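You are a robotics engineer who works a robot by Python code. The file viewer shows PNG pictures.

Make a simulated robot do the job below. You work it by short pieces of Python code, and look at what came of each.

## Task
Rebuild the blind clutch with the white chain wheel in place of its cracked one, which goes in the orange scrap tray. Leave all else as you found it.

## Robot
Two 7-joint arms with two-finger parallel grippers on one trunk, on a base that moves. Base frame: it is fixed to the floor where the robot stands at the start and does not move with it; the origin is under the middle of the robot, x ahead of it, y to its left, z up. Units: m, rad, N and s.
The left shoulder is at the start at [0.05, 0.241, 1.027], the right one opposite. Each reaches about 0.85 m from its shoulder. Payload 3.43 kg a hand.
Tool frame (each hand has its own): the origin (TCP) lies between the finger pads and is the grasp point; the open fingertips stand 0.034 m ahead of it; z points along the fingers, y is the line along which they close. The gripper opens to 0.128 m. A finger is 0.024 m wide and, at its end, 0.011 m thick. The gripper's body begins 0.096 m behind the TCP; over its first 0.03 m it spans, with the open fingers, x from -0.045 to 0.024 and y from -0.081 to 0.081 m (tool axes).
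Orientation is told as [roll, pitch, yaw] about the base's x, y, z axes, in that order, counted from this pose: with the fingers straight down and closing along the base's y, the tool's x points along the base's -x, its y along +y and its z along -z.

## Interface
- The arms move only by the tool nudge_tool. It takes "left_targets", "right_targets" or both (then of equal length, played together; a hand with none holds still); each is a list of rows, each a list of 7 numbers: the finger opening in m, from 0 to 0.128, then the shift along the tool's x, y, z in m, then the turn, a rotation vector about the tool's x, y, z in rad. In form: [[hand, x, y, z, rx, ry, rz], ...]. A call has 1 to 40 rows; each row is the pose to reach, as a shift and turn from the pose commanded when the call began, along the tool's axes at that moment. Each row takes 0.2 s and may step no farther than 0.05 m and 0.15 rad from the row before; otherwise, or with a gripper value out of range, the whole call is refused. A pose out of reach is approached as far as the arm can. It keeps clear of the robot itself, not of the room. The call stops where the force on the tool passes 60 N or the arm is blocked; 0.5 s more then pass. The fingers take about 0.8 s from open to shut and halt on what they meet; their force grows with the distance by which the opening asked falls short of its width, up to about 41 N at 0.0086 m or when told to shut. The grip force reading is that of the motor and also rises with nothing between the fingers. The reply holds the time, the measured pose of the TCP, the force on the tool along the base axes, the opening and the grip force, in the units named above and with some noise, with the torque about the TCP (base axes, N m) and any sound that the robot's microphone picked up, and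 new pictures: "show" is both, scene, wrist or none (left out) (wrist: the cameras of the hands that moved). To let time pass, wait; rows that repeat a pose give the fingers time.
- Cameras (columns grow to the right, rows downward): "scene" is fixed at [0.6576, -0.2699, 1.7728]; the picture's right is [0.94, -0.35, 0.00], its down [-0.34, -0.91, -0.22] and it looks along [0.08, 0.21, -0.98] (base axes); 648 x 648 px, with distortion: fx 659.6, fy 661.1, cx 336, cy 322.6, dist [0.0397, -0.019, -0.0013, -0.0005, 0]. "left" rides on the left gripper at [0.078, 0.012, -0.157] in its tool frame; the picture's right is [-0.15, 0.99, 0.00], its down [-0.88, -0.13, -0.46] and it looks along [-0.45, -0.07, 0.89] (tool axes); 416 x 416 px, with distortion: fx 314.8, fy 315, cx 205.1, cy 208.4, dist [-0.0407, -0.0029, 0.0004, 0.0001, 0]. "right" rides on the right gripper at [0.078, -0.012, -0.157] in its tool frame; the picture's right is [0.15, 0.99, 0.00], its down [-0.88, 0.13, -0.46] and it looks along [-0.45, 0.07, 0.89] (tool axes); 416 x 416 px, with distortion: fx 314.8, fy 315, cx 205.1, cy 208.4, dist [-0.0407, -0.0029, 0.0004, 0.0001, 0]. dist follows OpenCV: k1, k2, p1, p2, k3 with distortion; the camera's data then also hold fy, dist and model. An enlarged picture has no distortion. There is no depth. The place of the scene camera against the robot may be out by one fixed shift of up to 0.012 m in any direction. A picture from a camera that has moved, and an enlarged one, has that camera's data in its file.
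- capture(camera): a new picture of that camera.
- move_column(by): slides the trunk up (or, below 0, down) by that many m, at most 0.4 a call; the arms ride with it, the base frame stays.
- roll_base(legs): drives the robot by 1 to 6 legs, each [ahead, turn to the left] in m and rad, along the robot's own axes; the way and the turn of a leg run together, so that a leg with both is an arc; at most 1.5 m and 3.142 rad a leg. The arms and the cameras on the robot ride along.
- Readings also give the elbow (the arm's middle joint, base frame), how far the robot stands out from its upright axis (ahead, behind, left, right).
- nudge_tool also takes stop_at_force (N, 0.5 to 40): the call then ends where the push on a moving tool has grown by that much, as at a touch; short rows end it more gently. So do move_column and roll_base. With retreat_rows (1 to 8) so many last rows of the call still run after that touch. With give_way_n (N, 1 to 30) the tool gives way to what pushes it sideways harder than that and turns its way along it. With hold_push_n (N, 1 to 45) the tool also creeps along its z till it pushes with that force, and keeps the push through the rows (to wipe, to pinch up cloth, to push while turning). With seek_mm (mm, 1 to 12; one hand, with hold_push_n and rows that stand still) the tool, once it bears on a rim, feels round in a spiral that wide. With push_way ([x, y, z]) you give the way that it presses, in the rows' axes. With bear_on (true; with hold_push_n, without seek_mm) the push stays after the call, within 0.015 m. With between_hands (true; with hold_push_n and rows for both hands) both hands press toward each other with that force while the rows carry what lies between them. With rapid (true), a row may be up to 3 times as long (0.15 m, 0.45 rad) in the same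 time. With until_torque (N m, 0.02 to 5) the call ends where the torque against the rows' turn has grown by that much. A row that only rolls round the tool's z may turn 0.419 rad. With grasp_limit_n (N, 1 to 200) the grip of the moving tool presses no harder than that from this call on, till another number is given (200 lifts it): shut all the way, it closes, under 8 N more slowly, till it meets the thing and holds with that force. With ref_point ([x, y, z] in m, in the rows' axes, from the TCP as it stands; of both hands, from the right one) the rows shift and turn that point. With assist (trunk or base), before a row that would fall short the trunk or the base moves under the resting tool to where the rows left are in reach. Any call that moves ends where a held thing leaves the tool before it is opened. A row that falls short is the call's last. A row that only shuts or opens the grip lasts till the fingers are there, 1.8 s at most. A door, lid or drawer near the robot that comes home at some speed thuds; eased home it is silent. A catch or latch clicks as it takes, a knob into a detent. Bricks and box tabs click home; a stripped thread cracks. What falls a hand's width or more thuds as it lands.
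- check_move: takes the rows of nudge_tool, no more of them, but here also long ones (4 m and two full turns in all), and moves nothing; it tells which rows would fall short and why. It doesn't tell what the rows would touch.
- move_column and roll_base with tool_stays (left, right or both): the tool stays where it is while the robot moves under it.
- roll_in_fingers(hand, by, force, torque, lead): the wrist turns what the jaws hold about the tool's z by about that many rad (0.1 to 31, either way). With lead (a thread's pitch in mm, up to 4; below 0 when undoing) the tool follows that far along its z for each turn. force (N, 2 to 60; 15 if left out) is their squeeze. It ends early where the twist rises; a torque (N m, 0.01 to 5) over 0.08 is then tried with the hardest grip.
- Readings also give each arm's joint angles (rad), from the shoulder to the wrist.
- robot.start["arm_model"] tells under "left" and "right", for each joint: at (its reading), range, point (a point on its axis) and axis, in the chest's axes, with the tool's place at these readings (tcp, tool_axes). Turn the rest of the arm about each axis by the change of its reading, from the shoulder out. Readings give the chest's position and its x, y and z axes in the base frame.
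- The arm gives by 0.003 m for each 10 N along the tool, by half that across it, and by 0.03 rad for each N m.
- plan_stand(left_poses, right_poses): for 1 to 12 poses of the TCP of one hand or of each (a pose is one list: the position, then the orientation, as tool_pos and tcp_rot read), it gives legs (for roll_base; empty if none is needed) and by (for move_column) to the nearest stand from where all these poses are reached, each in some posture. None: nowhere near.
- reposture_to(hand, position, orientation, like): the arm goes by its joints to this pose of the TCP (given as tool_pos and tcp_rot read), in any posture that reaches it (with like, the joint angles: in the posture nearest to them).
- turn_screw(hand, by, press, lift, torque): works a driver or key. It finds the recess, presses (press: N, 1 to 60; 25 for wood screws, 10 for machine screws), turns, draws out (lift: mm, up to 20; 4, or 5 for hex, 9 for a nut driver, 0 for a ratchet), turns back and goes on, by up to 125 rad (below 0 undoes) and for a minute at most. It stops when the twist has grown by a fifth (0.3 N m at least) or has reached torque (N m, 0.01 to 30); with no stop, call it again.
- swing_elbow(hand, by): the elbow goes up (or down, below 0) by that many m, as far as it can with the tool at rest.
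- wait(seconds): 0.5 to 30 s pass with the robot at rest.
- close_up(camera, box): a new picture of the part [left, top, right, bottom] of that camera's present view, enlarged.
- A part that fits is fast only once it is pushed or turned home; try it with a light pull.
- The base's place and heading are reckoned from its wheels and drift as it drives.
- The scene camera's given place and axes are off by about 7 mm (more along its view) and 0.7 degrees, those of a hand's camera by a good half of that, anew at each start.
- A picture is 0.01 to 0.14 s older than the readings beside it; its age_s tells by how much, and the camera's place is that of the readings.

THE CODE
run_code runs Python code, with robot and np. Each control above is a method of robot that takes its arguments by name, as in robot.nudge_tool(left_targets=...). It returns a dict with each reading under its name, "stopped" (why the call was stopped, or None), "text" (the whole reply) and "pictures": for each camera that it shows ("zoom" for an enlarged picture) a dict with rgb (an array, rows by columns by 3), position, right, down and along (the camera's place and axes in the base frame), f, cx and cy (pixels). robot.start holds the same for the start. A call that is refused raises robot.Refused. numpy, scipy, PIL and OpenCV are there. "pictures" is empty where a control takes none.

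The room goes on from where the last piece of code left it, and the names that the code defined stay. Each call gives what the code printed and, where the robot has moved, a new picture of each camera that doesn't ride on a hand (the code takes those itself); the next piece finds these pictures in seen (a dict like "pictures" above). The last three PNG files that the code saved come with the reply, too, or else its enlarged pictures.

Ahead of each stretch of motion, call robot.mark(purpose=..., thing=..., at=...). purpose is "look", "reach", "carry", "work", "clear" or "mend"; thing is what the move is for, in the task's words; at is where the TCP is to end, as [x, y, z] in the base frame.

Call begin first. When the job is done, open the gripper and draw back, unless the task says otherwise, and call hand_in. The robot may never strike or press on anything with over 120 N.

Request:
begin()

```text
The code runs in /workdir/runs/start0.
t: 0.0
left_tool_pos: [0.4658, 0.0344, 1.0784]
left_tcp_rot: [0.001, -0.001, 0.002]
left_wrist_force: [0.0, -0.2, 0.6]
left_ft_torque: [0.01, -0.01, 0.03]
left_finger_gap: 0.1279
left_finger_force: 0.2
left_joint angles: [2.077, 0.122, -1.386, 1.061, 1.923, -2.011, 1.066]
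left_elbow: [0.3183, 0.26, 1.1798]
right_tool_pos: [0.398, -0.3171, 1.0232]
right_tcp_rot: [0.0, 0.0, 0.0]
right_wrist_force: [-0.3, 0.0, -0.4]
right_ft_torque: [0.0, 0.0, -0.02]
right_finger_gap: 0.128
right_finger_force: 0.0
right_joint angles: [2.152, 1.031, -1.56, 1.738, -1.164, 2.011, -2.34]
right_elbow: [0.1965, -0.4975, 1.1224]
trunk travel left (down, up): [-0.198, 0.203]
robot x, y, heading: [0.0013, -0.0011, 0.0]
stands out: [0.512, 0.28, 0.328, 0.559]
chest position: [0.0008, -0.0002, 1.0269]
chest axes: [[1.0, 0.0, 0.0], [0.0, 1.0, 0.0], [0.0, 0.0, 1.0]]
at 0 s; pictures: scene
```

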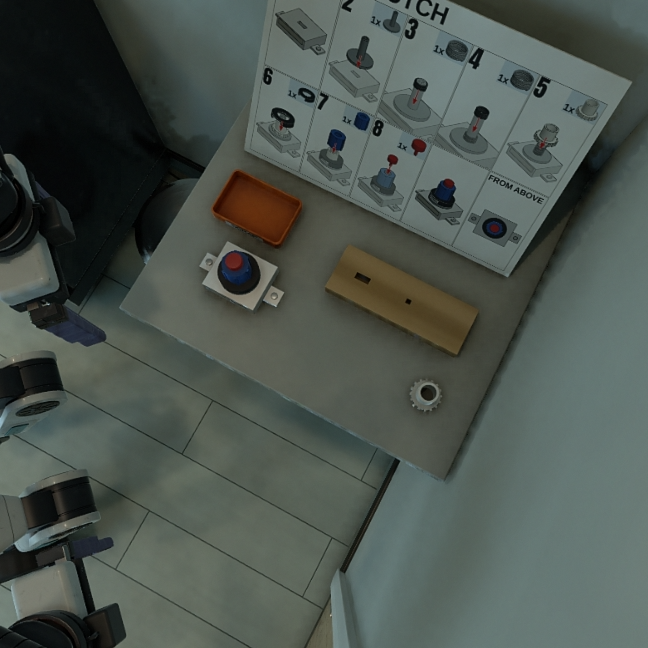

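```python
from PIL import Image
import os
print(os.getcwd())
def zoom(cam, box, name):
    r = robot.close_up(camera=cam, box=box)
    p = r['pictures']['zoom']
    Image.fromarray(p['rgb']).save(name)
    return p
print(robot.start.keys())
print(robot.start['arm_model'])
z1=zoom('scene',[240,0,450,210],'z1.png')
z2=zoom('scene',[420,40,640,280],'z2.png')
z3=zoom('scene',[190,220,298,328],'z3.png')
print({k:v for k,v in z1.items() if k!='rgb'}, z1['rgb'].shape)
print({k:v for k,v in robot.start['pictures']['scene'].items() if k!='rgb'})
```

```text
/workdir/runs/start0
dict_keys(['stopped', 'text', 't', 'left_tool_pos', 'left_tcp_rot', 'left_wrist_force', 'left_ft_torque', 'left_finger_gap', 'left_finger_force', 'left_joint angles', 'left_elbow', 'right_tool_pos', 'right_tcp_rot', 'right_wrist_force', 'right_ft_torque', 'right_finger_gap', 'right_finger_force', 'right_joint angles', 'right_elbow', 'trunk travel left (down, up)', 'robot x, y, heading', 'stands out', 'chest position', 'chest axes', 'pictures', 'arm_model'])
{'left': {'at': [2.07624, 0.12305, -1.38632, 1.06099, 1.9237, -2.0101, 1.06675], 'range': [[-1.15192, 2.96706], [-0.40143, 2.56563], [-2.56563, 2.56563], [0.03491, 2.51327], [-2.86234, 2.86234], [-2.00713, 2.00713], [-3.00197, 3.00197]], 'point': [[0.05, 0.1767, 0.0], [0.05, 0.2411, 0.0], [0.1308, 0.2526, 0.0447], [0.3195, 0.2597, 0.1533], [0.3766, 0.1953, 0.2004], [0.466, 0.0338, 0.2873], [0.466, 0.0338, 0.2323]], 'axis': [[0.0, -1.0, 0.0], [-0.4842, 0.0, 0.875], [-0.8684, -0.1227, -0.4805], [0.4956, -0.1821, -0.8492], [-0.4383, 0.7917, -0.4256], [-0.8749, -0.4843, 0.0001], [-0.0001, 0.0004, 1.0]], 'slides': [False, False, False, False, False, False, False], 'tcp': [0.466, 0.0337, 0.0513], 'tool_axes': [[-1.0, -0.0015, -0.0001], [-0.0015, 1.0, -0.0004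], [0.0001, -0.0004, -1.0]]}, 'right': {'at': [2.15199, 1.03079, -1.56067, 1.738, -1.16344, 2.00992, -2.34031], 'range': [[-1.15192, 2.96706], [-0.40143, 2.56563], [-2.56563, 2.56563], [0.03491, 2.51327], [-2.86234, 2.86234], [-2.00713, 2.00713], [-3.00197, 3.00197]], 'point': [[0.05, -0.1768, 0.0], [0.05, -0.2412, 0.0], [0.09, -0.3209, 0.0262], [0.1975, -0.4968, 0.0971], [0.2688, -0.4496, 0.1451], [0.3973, -0.3171, 0.2319], [0.3973, -0.317, 0.1769]], 'axis': [[0.0, -1.0, 0.0], [0.549, 0.0, -0.8359], [0.4298, -0.8577, 0.2822], [-0.5561, -0.0052, 0.8311], [0.6299, 0.6497, 0.4256], [-0.7181, 0.696, 0.0005], [0.0, 0.0006, -1.0]], 'slides': [False, False, False, False, False, False, False], 'tcp': [0.3973, -0.3169, -0.0041], 'tool_axes': [[-1.0, 0.0002, 0.0], [0.0002, 1.0, 0.0006], [0.0, 0.0006, -1.0]]}}
{'position': array([ 0.6576, -0.2699,  1.7728]), 'right': array([ 0.9375, -0.3481,  0.    ]), 'down': array([-0.3396, -0.9147, -0.219 ]), 'along': array([ 0.0762,  0.2053, -0.9757]), 'f': 2040.4, 'cx': 296.2, 'cy': 989.9, 'age_s': 0.091} (648, 648, 3)
{'position': array([ 0.6576, -0.2699,  1.7728]), 'right': array([ 0.9375, -0.3481,  0.    ]), 'down': array([-0.3396, -0.9147, -0.219 ]), 'along': array([ 0.0762,  0.2053, -0.9757]), 'f': 659.6, 'cx': 336.0, 'cy': 322.6, 'fy': 661.1, 'dist': array([ 0.0397, -0.019 , -0.0013, -0.0005,  0.    ]), 'model': 'radial', 'age_s': 0.091}
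at 0 s; pictures: z1.png, z2.png, z3.png
```

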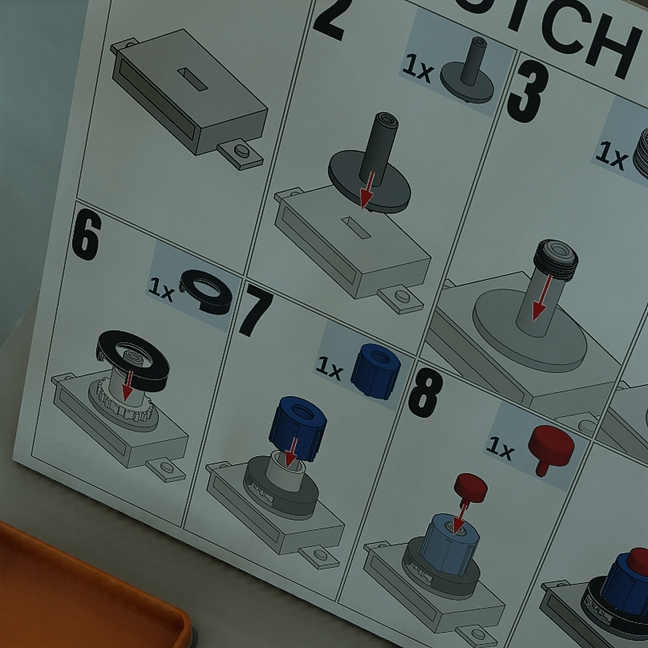

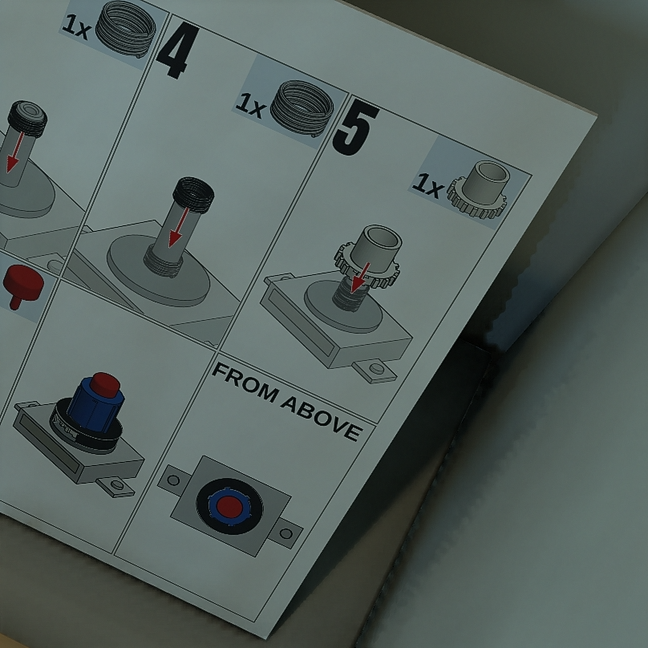

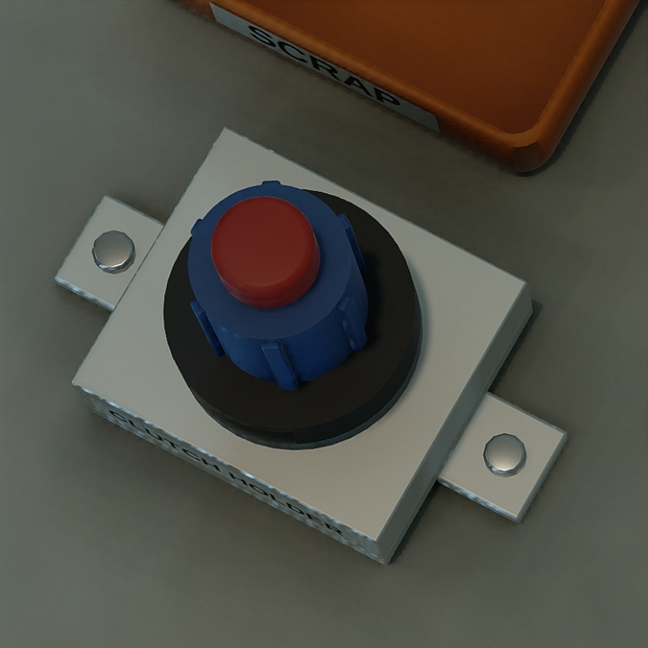

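```python
z4=zoom('scene',[318,225,488,395],'z1.png')
z5=zoom('scene',[395,365,455,425],'z2.png')
z6=zoom('scene',[245,70,335,160],'z3.png')
```

```text
at 0 s; pictures: z1.png, z2.png, z3.png
```

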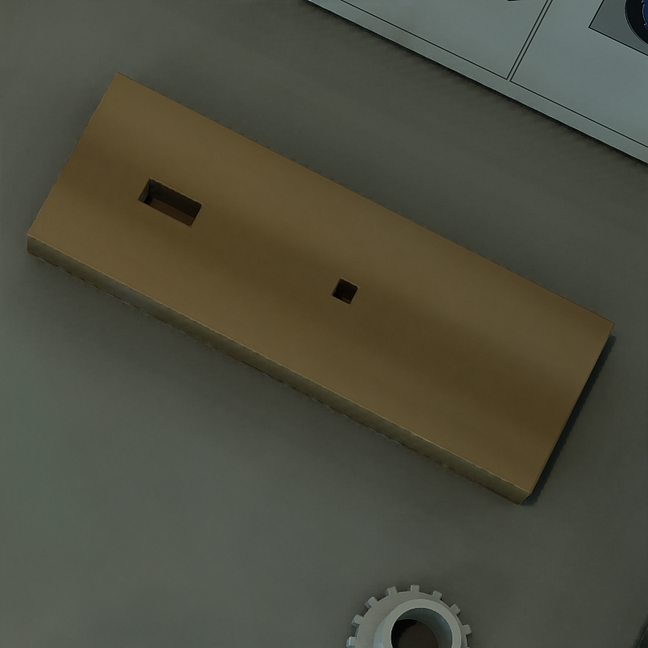

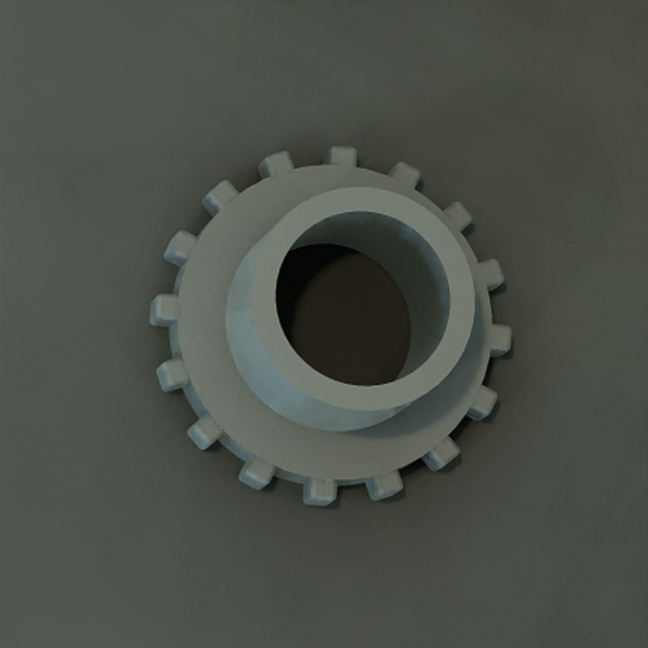

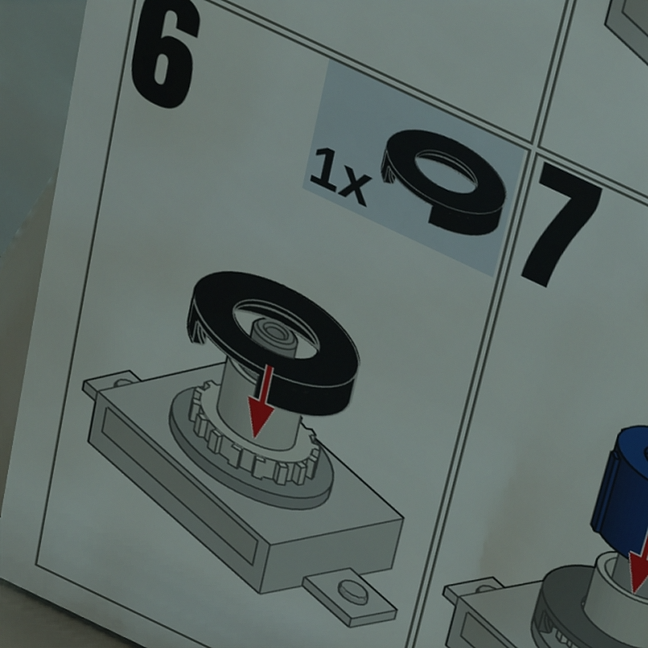

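```python
z7=zoom('scene',[300,100,390,190],'z1.png')
z8=zoom('scene',[350,125,440,215],'z2.png')
z9=zoom('scene',[500,85,610,195],'z3.png')
```

```text
at 0 s; pictures: z1.png, z2.png, z3.png
```

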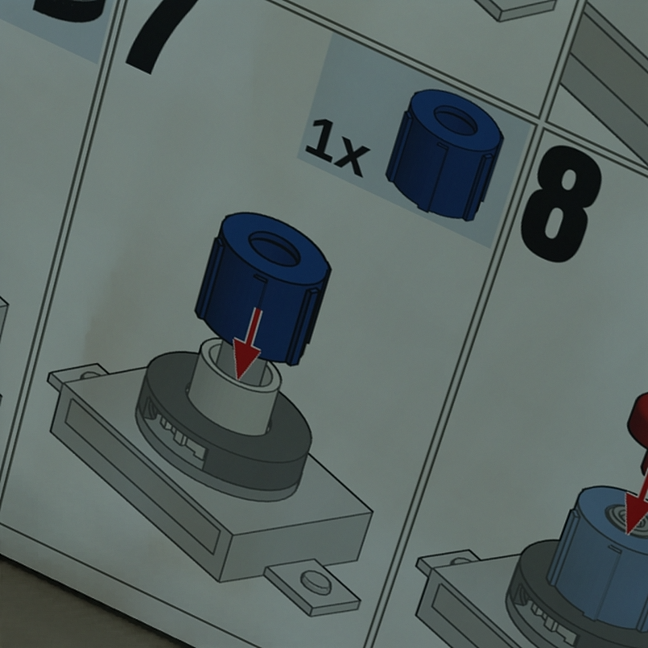

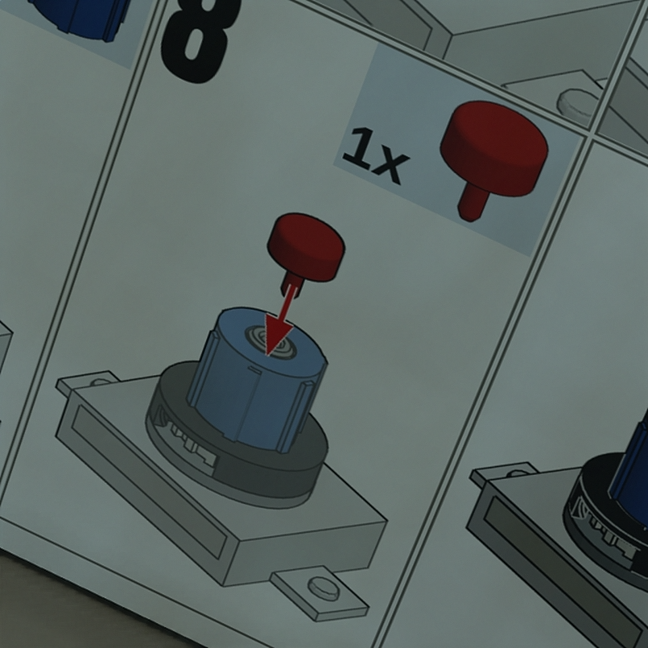

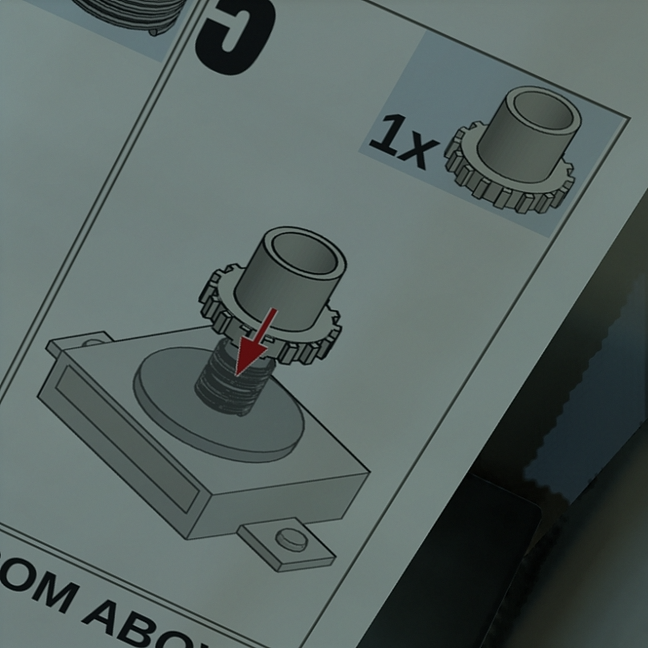

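```python
z10=zoom('scene',[410,160,530,280],'z1.png')
for h in ['left','right']:
    r=robot.capture(camera=h); p=r['pictures'][h]
    Image.fromarray(p['rgb']).resize((832,832),Image.LANCZOS).save(h+'.png')
    print({k:v for k,v in p.items() if k!='rgb'})
```

```text
{'position': array([0.3896, 0.0457, 1.2344]), 'right': array([ 1.467e-01,  9.891e-01, -7.000e-04]), 'down': array([ 0.8815, -0.1305,  0.4538]), 'along': array([ 0.4489, -0.0672, -0.8911]), 'f': 314.8, 'cx': 205.1, 'cy': 208.4, 'fy': 315.0, 'dist': array([-0.0407, -0.0029,  0.0004,  0.0001,  0.    ]), 'model': 'radial', 'age_s': 0.046}
{'position': array([ 0.3193, -0.3293,  1.1802]), 'right': array([-1.451e-01,  9.895e-01,  7.000e-04]), 'down': array([0.8812, 0.1289, 0.4548]), 'along': array([ 0.4499,  0.0666, -0.8906]), 'f': 314.8, 'cx': 205.1, 'cy': 208.4, 'fy': 315.0, 'dist': array([-0.0407, -0.0029,  0.0004,  0.0001,  0.    ]), 'model': 'radial', 'age_s': 0.027}
at 0 s; pictures: z1.png, left.png, right.png
```

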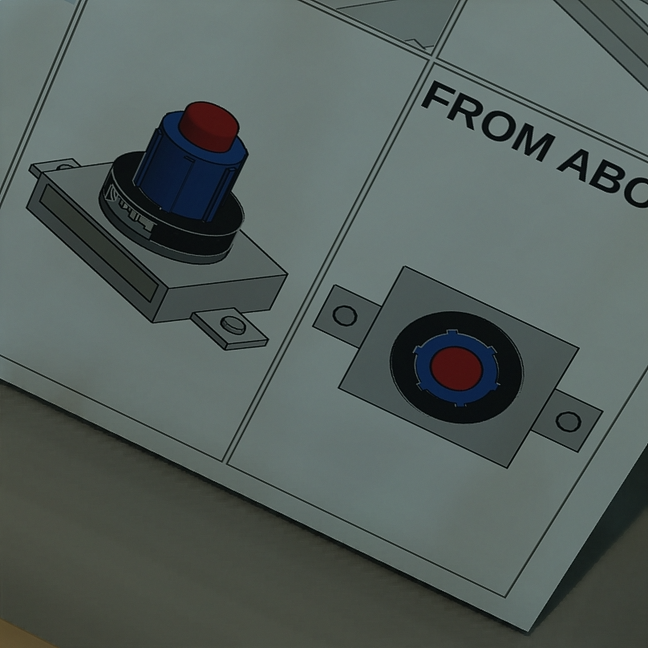

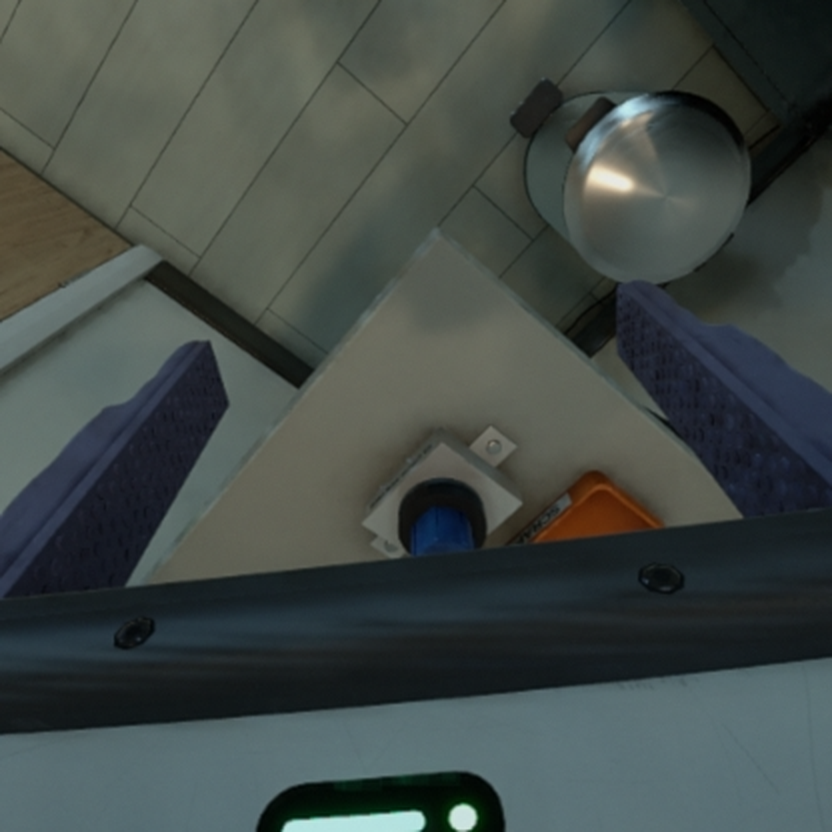

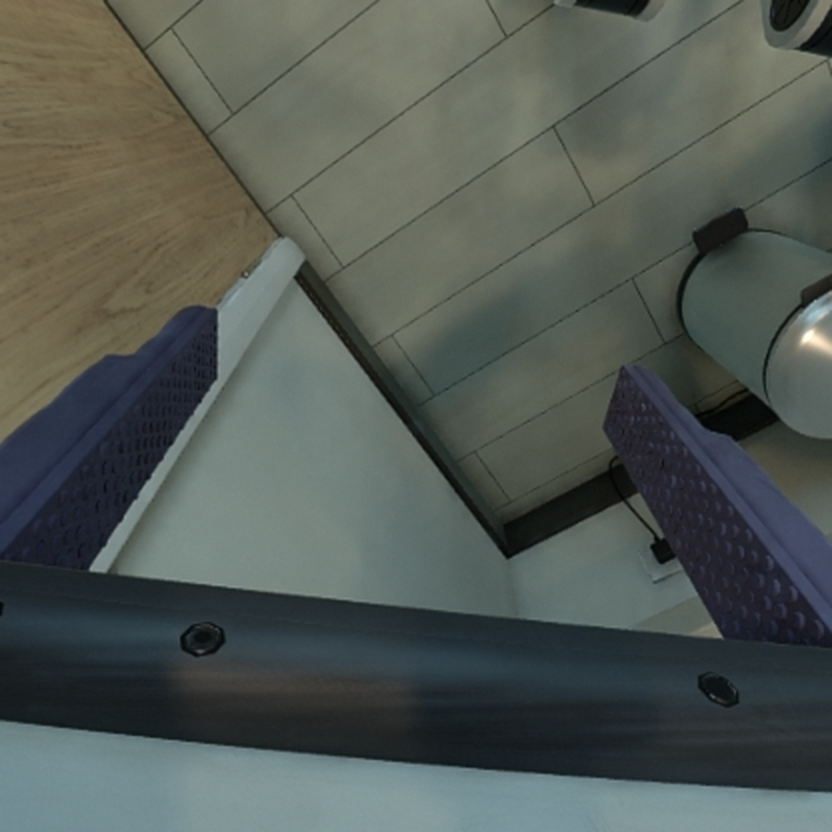

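```python
import cv2
from scipy.spatial.transform import Rotation as Rot
def ray(p,u,v):
    fy=p.get('fy',p['f'])
    if 'dist' in p and p['dist'] is not None:
        K=np.array([[p['f'],0,p['cx']],[0,fy,p['cy']],[0,0,1]])
        x,y=cv2.undistortPoints(np.array([[[u,v]]],float),K,np.array(p['dist'],float))[0,0]
    else:
        x=(u-p['cx'])/p['f']; y=(v-p['cy'])/fy
    d=x*np.array(p['right'])+y*np.array(p['down'])+np.array(p['along'])
    return np.array(p['position']), d/np.linalg.norm(d)
def onz(p,u,v,z):
    o,d=ray(p,u,v); return o+d*(z-o[2])/d[2]
def proj(p,P):
    P=np.atleast_2d(np.array(P,float))-np.array(p['position'])
    X=P@np.array(p['right']);Y=P@np.array(p['down']);Z=P@np.array(p['along'])
    x=X/Z;y=Y/Z
    if 'dist' in p and p['dist'] is not None:
        k1,k2,p1,p2,k3=p['dist']; r2=x*x+y*y; s=1+k1*r2+k2*r2*r2+k3*r2**3
        x,y=x*s+2*p1*x*y+p2*(r2+2*x*x), y*s+p1*(r2+2*y*y)+2*p2*x*y
    return np.stack([p['f']*x+p['cx'],p.get('fy',p['f'])*y+p['cy']],1)
def tri(*rays):
    A=np.zeros((3,3));b=np.zeros(3)
    for o,d in rays:
        M=np.eye(3)-np.outer(d,d);A+=M;b+=M@o
    X=np.linalg.solve(A,b)
    return X,[np.linalg.norm(np.cross(X-o,d)) for o,d in rays]
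def bright(a,g=0.6):
    return (255*(a/255.)**g).astype(np.uint8)
def zoom(cam, box, name, g=0.7):
    r = robot.close_up(camera=cam, box=[int(b) for b in box])
    p = r['pictures']['zoom']
    Image.fromarray(bright(p['rgb'],g)).save(name)
    return p
np.set_printoptions(precision=4,suppress=True)
S0=robot.start['pictures']['scene']
L1=zoom('left',[170,195,280,305],'z1.png')
L2=zoom('left',[170,70,270,170],'z2.png')
S2=zoom('scene',[100,270,180,350],'z3.png')
print(L1['rgb'].shape)
```

```text
(416, 416, 3)
at 0 s; pictures: z1.png, z2.png, z3.png
```

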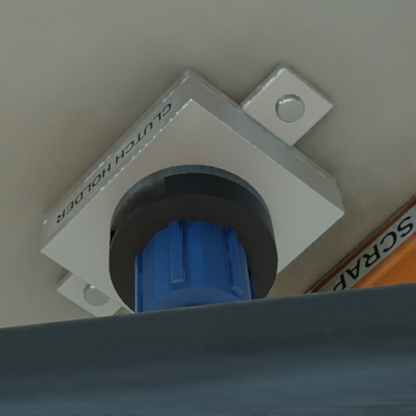

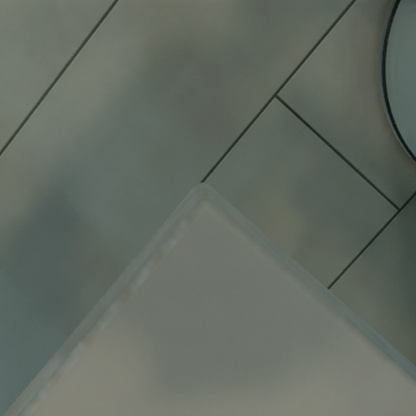

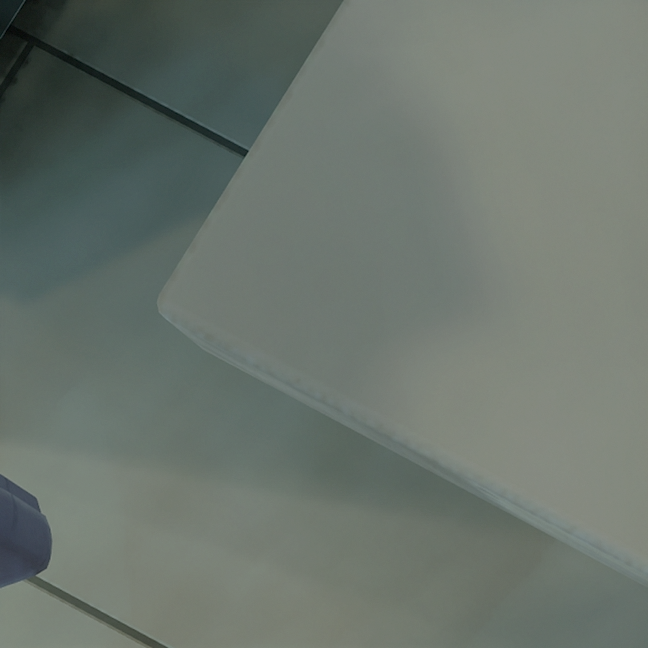

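```python
pairs={'boltL':((113,251),(290,108)),'FL':((72,383),(191,98)),'BL':((224,127),(344,211)),'FR':((378,541),(40,251)),'earFL':((55,279),(285,67)),'earBL':((105,195),(334,107))}
for k,(a,b) in pairs.items():
    print(k,tri(ray(z3,*a),ray(L1,*b)))
print('corner',tri(ray(S2,160,303),ray(L2,204,200)))
for zt in [0.80,0.82,0.85]:
    print(zt)
    for n,uv in dict(c1=(120,307),c2=(444,479),wheel=(425,395),tray=(257,207),bFL=(325,290),bFR=(457,356),posterL=(245,150),posterR=(509,276)).items():
        print(n,onz(S0,*uv,zt))
```

```text
boltL (array([0.5917, 0.0649, 0.8864]), [np.float64(0.004544101180187514), np.float64(0.004544101180187508)])
FL (array([0.5746, 0.0328, 0.9007]), [np.float64(0.004699821736479945), np.float64(0.004699821736479932)])
BL (array([0.6258, 0.0787, 0.9015]), [np.float64(0.004151620662229654), np.float64(0.004151620662229708)])
FR (array([ 0.6284, -0.0265,  0.8988]), [np.float64(0.004583716296123559), np.float64(0.004583716296123383)])
earFL (array([0.5769, 0.0644, 0.884 ]), [np.float64(0.004997662561156251), np.float64(0.004997662561156169)])
earBL (array([0.594 , 0.0794, 0.8854]), [np.float64(0.0048136950118645655), np.float64(0.004813695011864565)])
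corner (array([0.4561, 0.047 , 0.8792]), [np.float64(0.004985954231437077), np.float64(0.0049859542314370925)])
0.8
c1 [0.4356 0.071  0.8   ]
c2 [ 0.7989 -0.3339  0.8   ]
wheel [ 0.8186 -0.2132  0.8   ]
tray [0.6819 0.1518 0.8   ]
bFL [ 0.7355 -0.0116  0.8   ]
bFR [ 0.8852 -0.1759  0.8   ]
posterL [0.6954 0.2498 0.8   ]
posterR [ 1.0074 -0.0891  0.8   ]
0.82
c1 [0.4402 0.064  0.82  ]
c2 [ 0.796  -0.3326  0.82  ]
wheel [ 0.8153 -0.2144  0.82  ]
tray [0.6814 0.1431 0.82  ]
bFL [ 0.7339 -0.0169  0.82  ]
bFR [ 0.8805 -0.1779  0.82  ]
posterL [0.6946 0.2391 0.82  ]
posterR [ 1.0002 -0.0928  0.82  ]
0.85
c1 [0.447  0.0535 0.85  ]
c2 [ 0.7916 -0.3306  0.85  ]
wheel [ 0.8103 -0.2161  0.85  ]
tray [0.6807 0.1301 0.85  ]
bFL [ 0.7315 -0.0249  0.85  ]
bFR [ 0.8735 -0.1808  0.85  ]
posterL [0.6934 0.2231 0.85  ]
posterR [ 0.9894 -0.0984  0.85  ]
at 0 s; pictures: none, as the robot has not moved
```

```python
ZT=0.88
FL=onz(z3,72,383,0.90);BL=onz(z3,224,127,0.90);FR=onz(z3,378,541,0.90);BR=onz(z3,527,282,0.90)
print(FL,BL,FR,BR,np.linalg.norm(FR-FL),np.linalg.norm(BL-FL))
C0=(FL+BL+FR+BR)/4
A=(FR-FL+BR-BL);A/=np.linalg.norm(A);B=np.cross([0,0,1],A)
print(C0,A,B,np.degrees(np.arctan2(B[1],B[0])))
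def ab(P): 
    P=np.array(P,float); return np.array([(P-C0)@A,(P-C0)@B,P[2]])
for n,(u,v,z) in dict(c1=(120,307,ZT),c2=(444,479,ZT),wheel=(425.5,395,ZT+.008),tray=(257,207,ZT+.02),posterL=(245,150,ZT),posterR=(509,276,ZT),
   wall1=(394,460,0),wall2=(338,568,0),door=(310,640,0),cab1=(80,305,0),cab2=(170,160,0),whl1=(60,385,0.1),whl2=(95,495,0.1),bin=(137,225,0.3)).items():
    P=onz(S0,u,v,z);print(n,P,ab(P))
for n,(u,v) in dict(rBL=(118,72),rFL=(27,236),rFR=(530,492),rBR=(614,324),hole=(345,291),slot=(170,202)).items():
    P=onz(z4,u,v,0.90);print(n,P,ab(P))
for z in [1.05,1.1,1.15,1.2]:
    print(z,ab(onz(S0,632,82,z)))
yaw=np.arctan2(B[1],B[0])
poses=[[0.627,0.026,0.95,0,0,yaw],[0.627,0.026,1.06,0,0,yaw],[0.68,0.117,0.93,0,0,yaw],[0.805,-0.218,0.925,0,0,yaw],[0.86,-0.135,0.935,0,0,yaw],[0.86,-0.135,1.03,0,0,yaw]]
print(robot.plan_stand(right_poses=poses)['text'])
print(robot.plan_stand(left_poses=poses)['text'])
zoom('scene',[0,100,330,430],'z1.png',0.5);zoom('scene',[0,318,330,648],'z2.png',0.5);zoom('scene',[200,155,310,265],'z3.png');
```

```text
[0.5725 0.0286 0.9   ] [0.6244 0.0751 0.9   ] [ 0.626  -0.0309  0.9   ] [0.6779 0.0152 0.9   ] 0.0800975185479478 0.06970890319592962
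[0.6252 0.022  0.9   ] [ 0.6675 -0.7446  0.    ] [ 0.7446  0.6675 -0.    ] 41.872229343237585
c1 [0.4539 0.043  0.88  ] [-0.13   -0.1136  0.88  ]
c2 [ 0.7872 -0.3286  0.88  ] [ 0.3692 -0.1134  0.88  ]
wheel [ 0.8047 -0.2186  0.888 ] [ 0.2989 -0.027   0.888 ]
tray [0.6794 0.1085 0.9   ] [-0.0282  0.0981  0.9   ]
posterL [0.6923 0.2071 0.88  ] [-0.093   0.1735  0.88  ]
posterR [ 0.9786 -0.104   0.88  ] [0.3297 0.1791 0.88  ]
wall1 [ 0.8104 -0.2963  0.    ] [ 0.3606 -0.0745  0.    ]
wall2 [ 0.5796 -0.4948  0.    ] [ 0.3544 -0.379   0.    ]
door [ 0.4567 -0.6269  0.    ] [ 0.3707 -0.5586  0.    ]
cab1 [0.1522 0.3947 0.    ] [-0.5932 -0.1035  0.    ]
cab2 [0.5127 0.7221 0.    ] [-0.5964  0.3835  0.    ]
whl1 [0.0778 0.1733 0.1   ] [-0.478  -0.3066  0.1   ]
whl2 [ 0.0874 -0.1169  0.1   ] [-0.2556 -0.4932  0.1   ]
bin [0.4151 0.4232 0.3   ] [-0.439   0.1113  0.3   ]
rBL [0.7817 0.0125 0.9   ] [0.1115 0.1102 0.9   ]
rFL [ 0.7292 -0.0342  0.9   ] [0.1113 0.0399 0.9   ]
rFR [ 0.8627 -0.1833  0.9   ] [0.3114 0.0398 0.9   ]
rBR [ 0.9142 -0.1377  0.9   ] [0.3118 0.1086 0.9   ]
hole [ 0.8288 -0.093   0.9   ] [0.2215 0.0748 0.9   ]
slot [ 0.7819 -0.0402  0.9   ] [0.1509 0.0751 0.9   ]
1.05 [0.3417 0.4021 1.05  ]
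1.1 [0.3346 0.3624 1.1   ]
1.15 [0.3275 0.3228 1.15  ]
1.2 [0.3204 0.2832 1.2   ]
legs: [[0.225, 0.0], [0.0, 0.524]]
by: 0.1
legs: [[0.0, -0.644], [0.375, 0.0], [0.0, 0.382]]
by: 0.1
at 0 s; pictures: scene, z1.png, z2.png, z3.png
```

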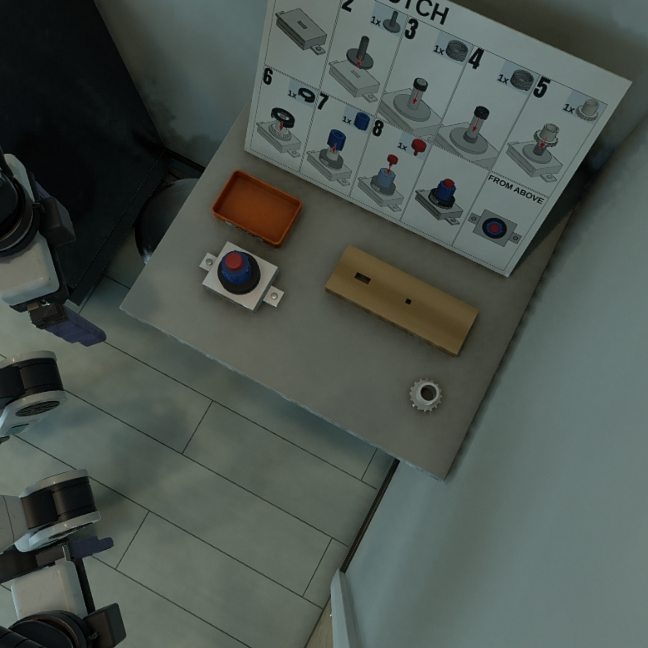

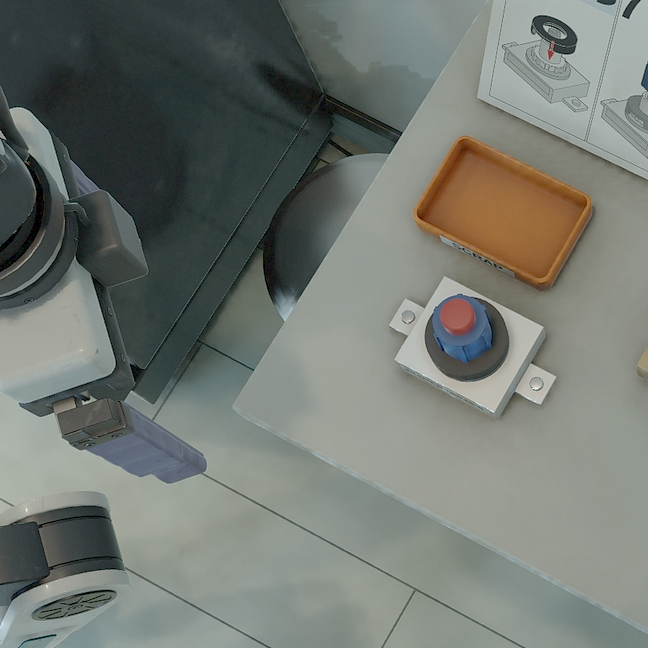

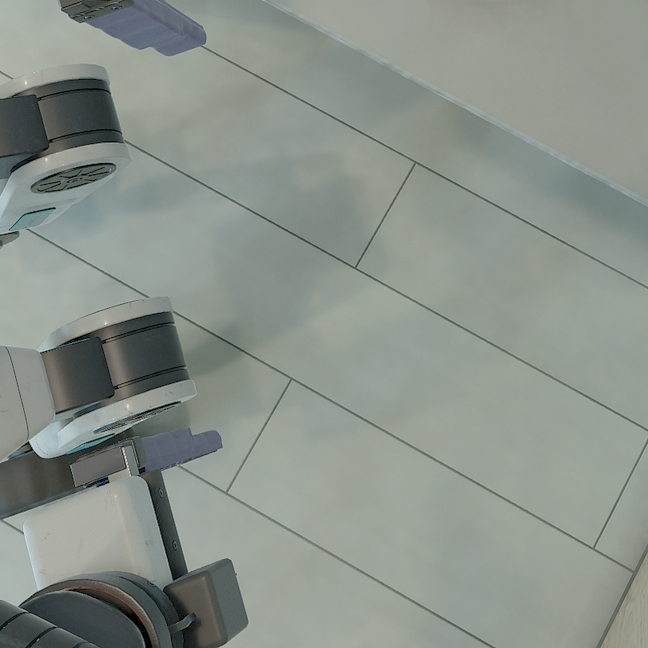

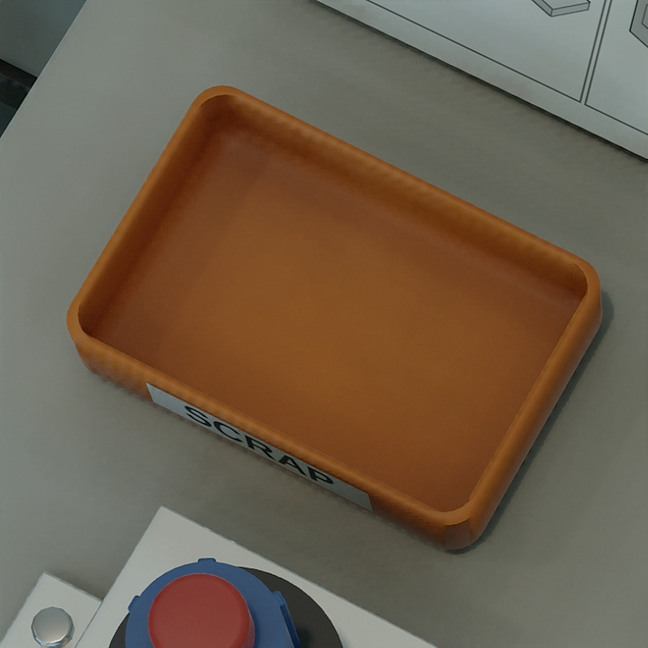

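```python
G=zoom('scene',[0,498,150,648],'z1.png',0.5)
G2=zoom('scene',[0,140,210,350],'z2.png',0.5)
W=zoom('scene',[300,400,548,648],'z3.png',0.6)
tp=np.array(robot.start['right_tool_pos']);tl=np.array(robot.start['left_tool_pos'])
for h in [-0.034,0,0.096,0.126,0.15,0.18]:
    print(h,proj(G,tp+[0,0,h]),proj(G2,tl+[0,0,h]))
```

```text
-0.034 [[562.3598 429.423 ]] [[263.5148 417.8933]]
0 [[520.3326 454.9694]] [[228.196 390.212]]
0.096 [[376.9214 542.1423]] [[108.4493 296.3598]]
0.126 [[322.5893 575.1682]] [[ 63.3921 261.046 ]]
0.15 [[275.0015 604.0947]] [[ 24.0664 230.2243]]
0.18 [[209.5615 643.8726]] [[-29.8017 188.0048]]
at 0 s; pictures: z1.png, z2.png, z3.png
```

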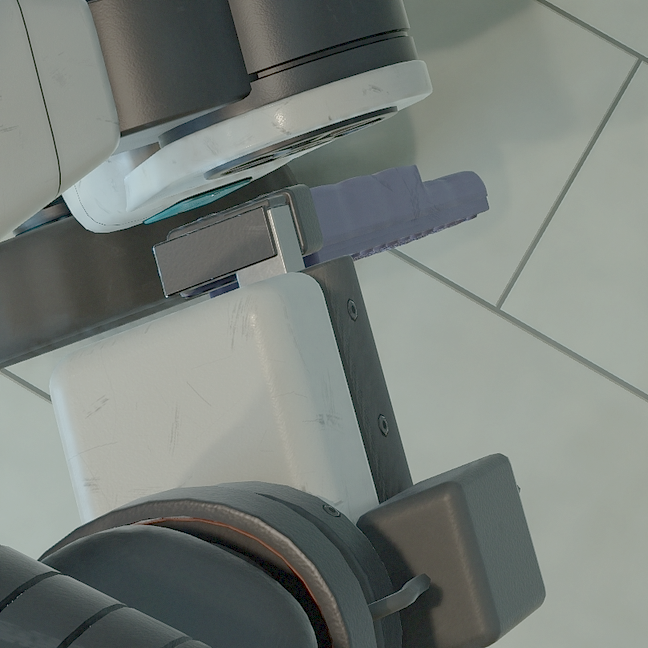

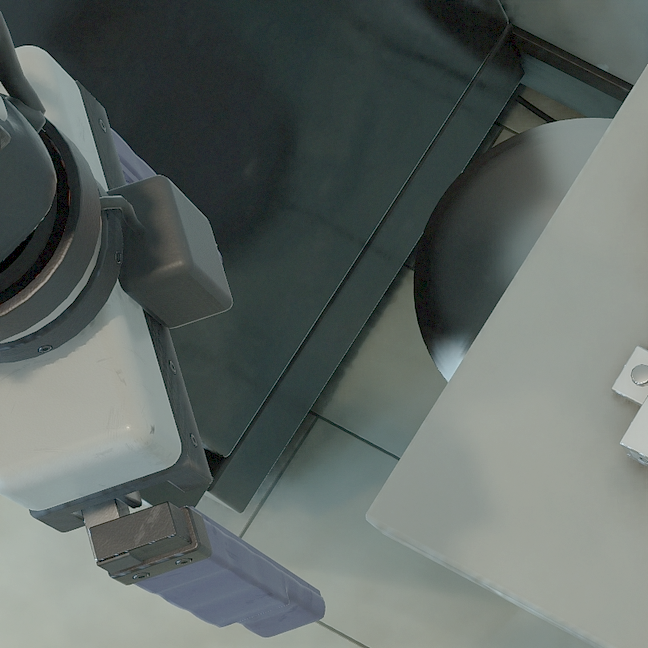

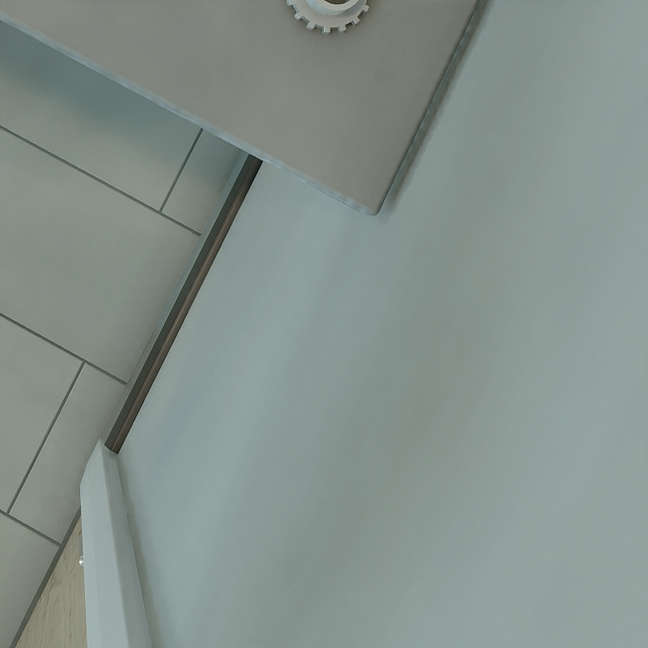

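```python
R0=np.diag([-1.,1,-1])
def Rof(rpy): return Rot.from_euler('xyz',rpy).as_matrix()@R0
def rpyof(R): return Rot.from_matrix(R@R0.T).as_euler('xyz')
robot.mark(purpose='reach',thing='red pin of the blind clutch',at=[0.676,0.034,1.078])
r=robot.move_column(by=0.17,tool_stays='both');print(r['text'])
if not r['stopped']:
    r=robot.roll_base(legs=[[0.21,0.0]]);print(r['text'])
r=robot.capture(camera='left');print(r.keys());print(r['text'])
Image.fromarray(bright(r['pictures']['left']['rgb'],.7)).resize((832,832),Image.LANCZOS).save('left.png')
r=robot.capture(camera='right')
Image.fromarray(bright(r['pictures']['right']['rgb'],.7)).resize((832,832),Image.LANCZOS).save('right.png')
```

```text
t: 3.1
left_tool_pos: [0.4659, 0.0344, 1.0779]
left_tcp_rot: [0.001, -0.001, 0.002]
left_wrist_force: [0.4, 0.4, -0.8]
left_ft_torque: [-0.01, 0.01, 0.01]
left_finger_gap: 0.1279
left_finger_force: 0.0
left_joint angles: [1.803, 0.272, -1.506, 1.468, 1.782, -1.717, 1.22]
left_elbow: [0.3465, 0.3047, 1.2674]
right_tool_pos: [0.3978, -0.3172, 1.0229]
right_tcp_rot: [0.0, 0.0, 0.0]
right_wrist_force: [0.6, -0.2, -0.5]
right_ft_torque: [0.01, 0.01, 0.03]
right_finger_gap: 0.128
right_finger_force: 0.1
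right_joint angles: [1.873, 1.19, -1.712, 2.009, -1.41, 1.649, -2.323]
right_elbow: [0.1799, -0.5222, 1.2302]
trunk travel left (down, up): [-0.368, 0.033]
robot x, y, heading: [0.0013, -0.0011, 0.0]
stands out: [0.511, 0.28, 0.365, 0.586]
chest position: [0.0006, 0.0, 1.1946]
chest axes: [[1.0, 0.0, 0.0], [0.0, 1.0, 0.0], [0.0, 0.0, 1.0]]
t: 5.1
left_tool_pos: [0.6764, 0.0356, 1.0767]
left_tcp_rot: [0.001, -0.001, 0.004]
left_wrist_force: [1.0, -0.3, -0.5]
left_ft_torque: [-0.02, -0.01, 0.0]
left_finger_gap: 0.1279
left_finger_force: 0.1
left_joint angles: [1.803, 0.271, -1.504, 1.466, 1.782, -1.719, 1.22]
left_elbow: [0.5562, 0.3039, 1.2633]
right_tool_pos: [0.6089, -0.3154, 1.0219]
right_tcp_rot: [0.0, 0.0, 0.002]
right_wrist_force: [0.0, -0.3, 0.6]
right_ft_torque: [0.02, 0.0, -0.02]
right_finger_gap: 0.128
right_finger_force: 0.0
right_joint angles: [1.874, 1.19, -1.712, 2.009, -1.408, 1.651, -2.323]
right_elbow: [0.3914, -0.5202, 1.2332]
trunk travel left (down, up): [-0.366, 0.035]
robot x, y, heading: [0.21, -0.0004, 0.006]
stands out: [0.511, 0.28, 0.365, 0.586]
chest position: [0.2103, 0.0007, 1.1938]
chest axes: [[1.0, 0.0028, -0.0003], [-0.0028, 1.0, 0.0], [0.0003, 0.0, 1.0]]
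dict_keys(['stopped', 'text', 'taken', 'pictures'])
taken
at 5 s; pictures: scene, left.png, right.png
```

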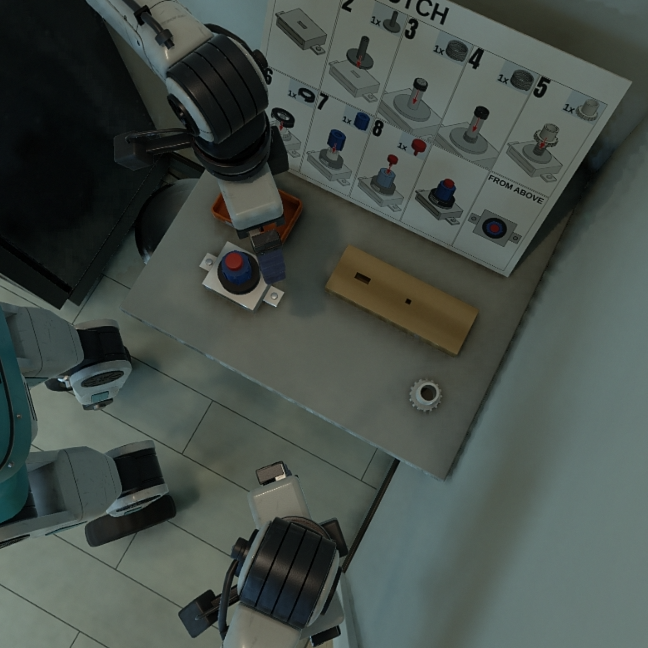

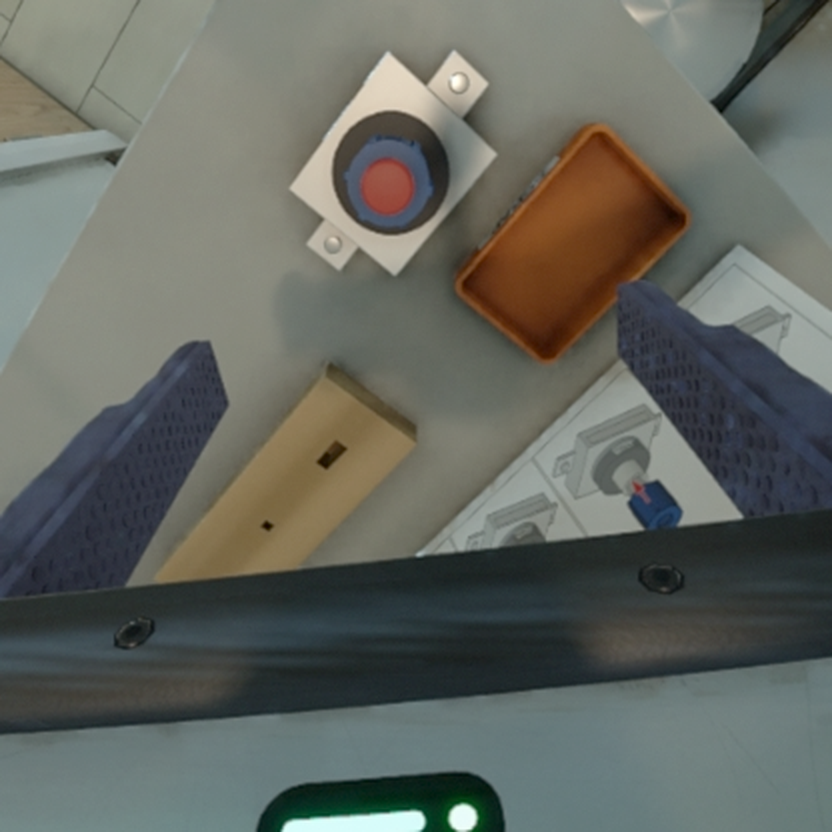

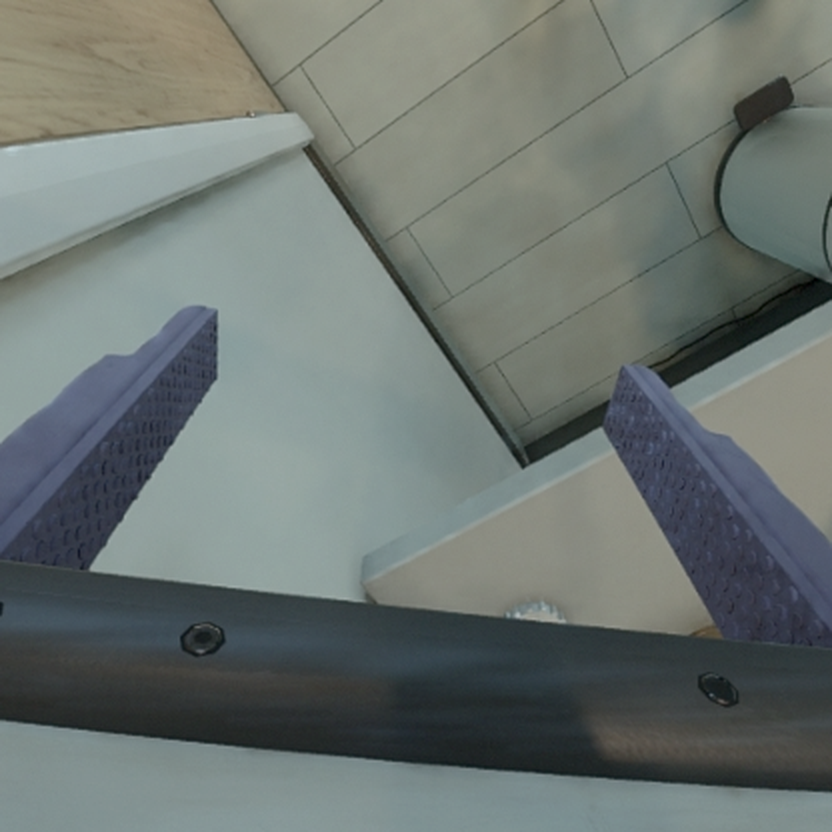

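```python
def campose(cam,n=10):
    P=[robot.capture(camera=cam)['pictures'][cam] for i in range(n)]
    return P
P=campose('left',8)
for p in P: print(p['position'],p['along'])
L3=zoom('left',[135,15,265,145],'z1.png');L3f=P[0]
def up(name,k=2):
    im=Image.open(name);im.resize((im.width*k,im.height*k),Image.LANCZOS).save(name)
up('z1.png')
LF1=zoom('left',[70,150,140,220],'z2.png',0.5);up('z2.png')
LF2=zoom('left',[285,125,355,195],'z3.png',0.5);up('z3.png')
print({k:v for k,v in L3.items() if k!='rgb'})
```

```text
[0.5992 0.0464 1.2355] [ 0.4513 -0.0642 -0.89  ]
[0.5992 0.0464 1.2355] [ 0.4513 -0.0642 -0.89  ]
[0.5992 0.0464 1.2355] [ 0.4513 -0.0642 -0.89  ]
[0.5992 0.0464 1.2355] [ 0.4513 -0.0642 -0.89  ]
[0.5992 0.0464 1.2355] [ 0.4513 -0.0642 -0.89  ]
[0.5992 0.0464 1.2355] [ 0.4513 -0.0642 -0.89  ]
[0.5992 0.0464 1.2355] [ 0.4513 -0.0642 -0.89  ]
[0.5992 0.0464 1.2355] [ 0.4513 -0.0642 -0.89  ]
{'position': array([0.5992, 0.0464, 1.2355]), 'right': array([0.1422, 0.9898, 0.0008]), 'down': array([ 0.8809, -0.127 ,  0.4559]), 'along': array([ 0.4513, -0.0642, -0.89  ]), 'f': 979.9, 'cx': 224.2, 'cy': 613.4, 'age_s': 0.02}
at 5 s; pictures: z1.png, z2.png, z3.png
```

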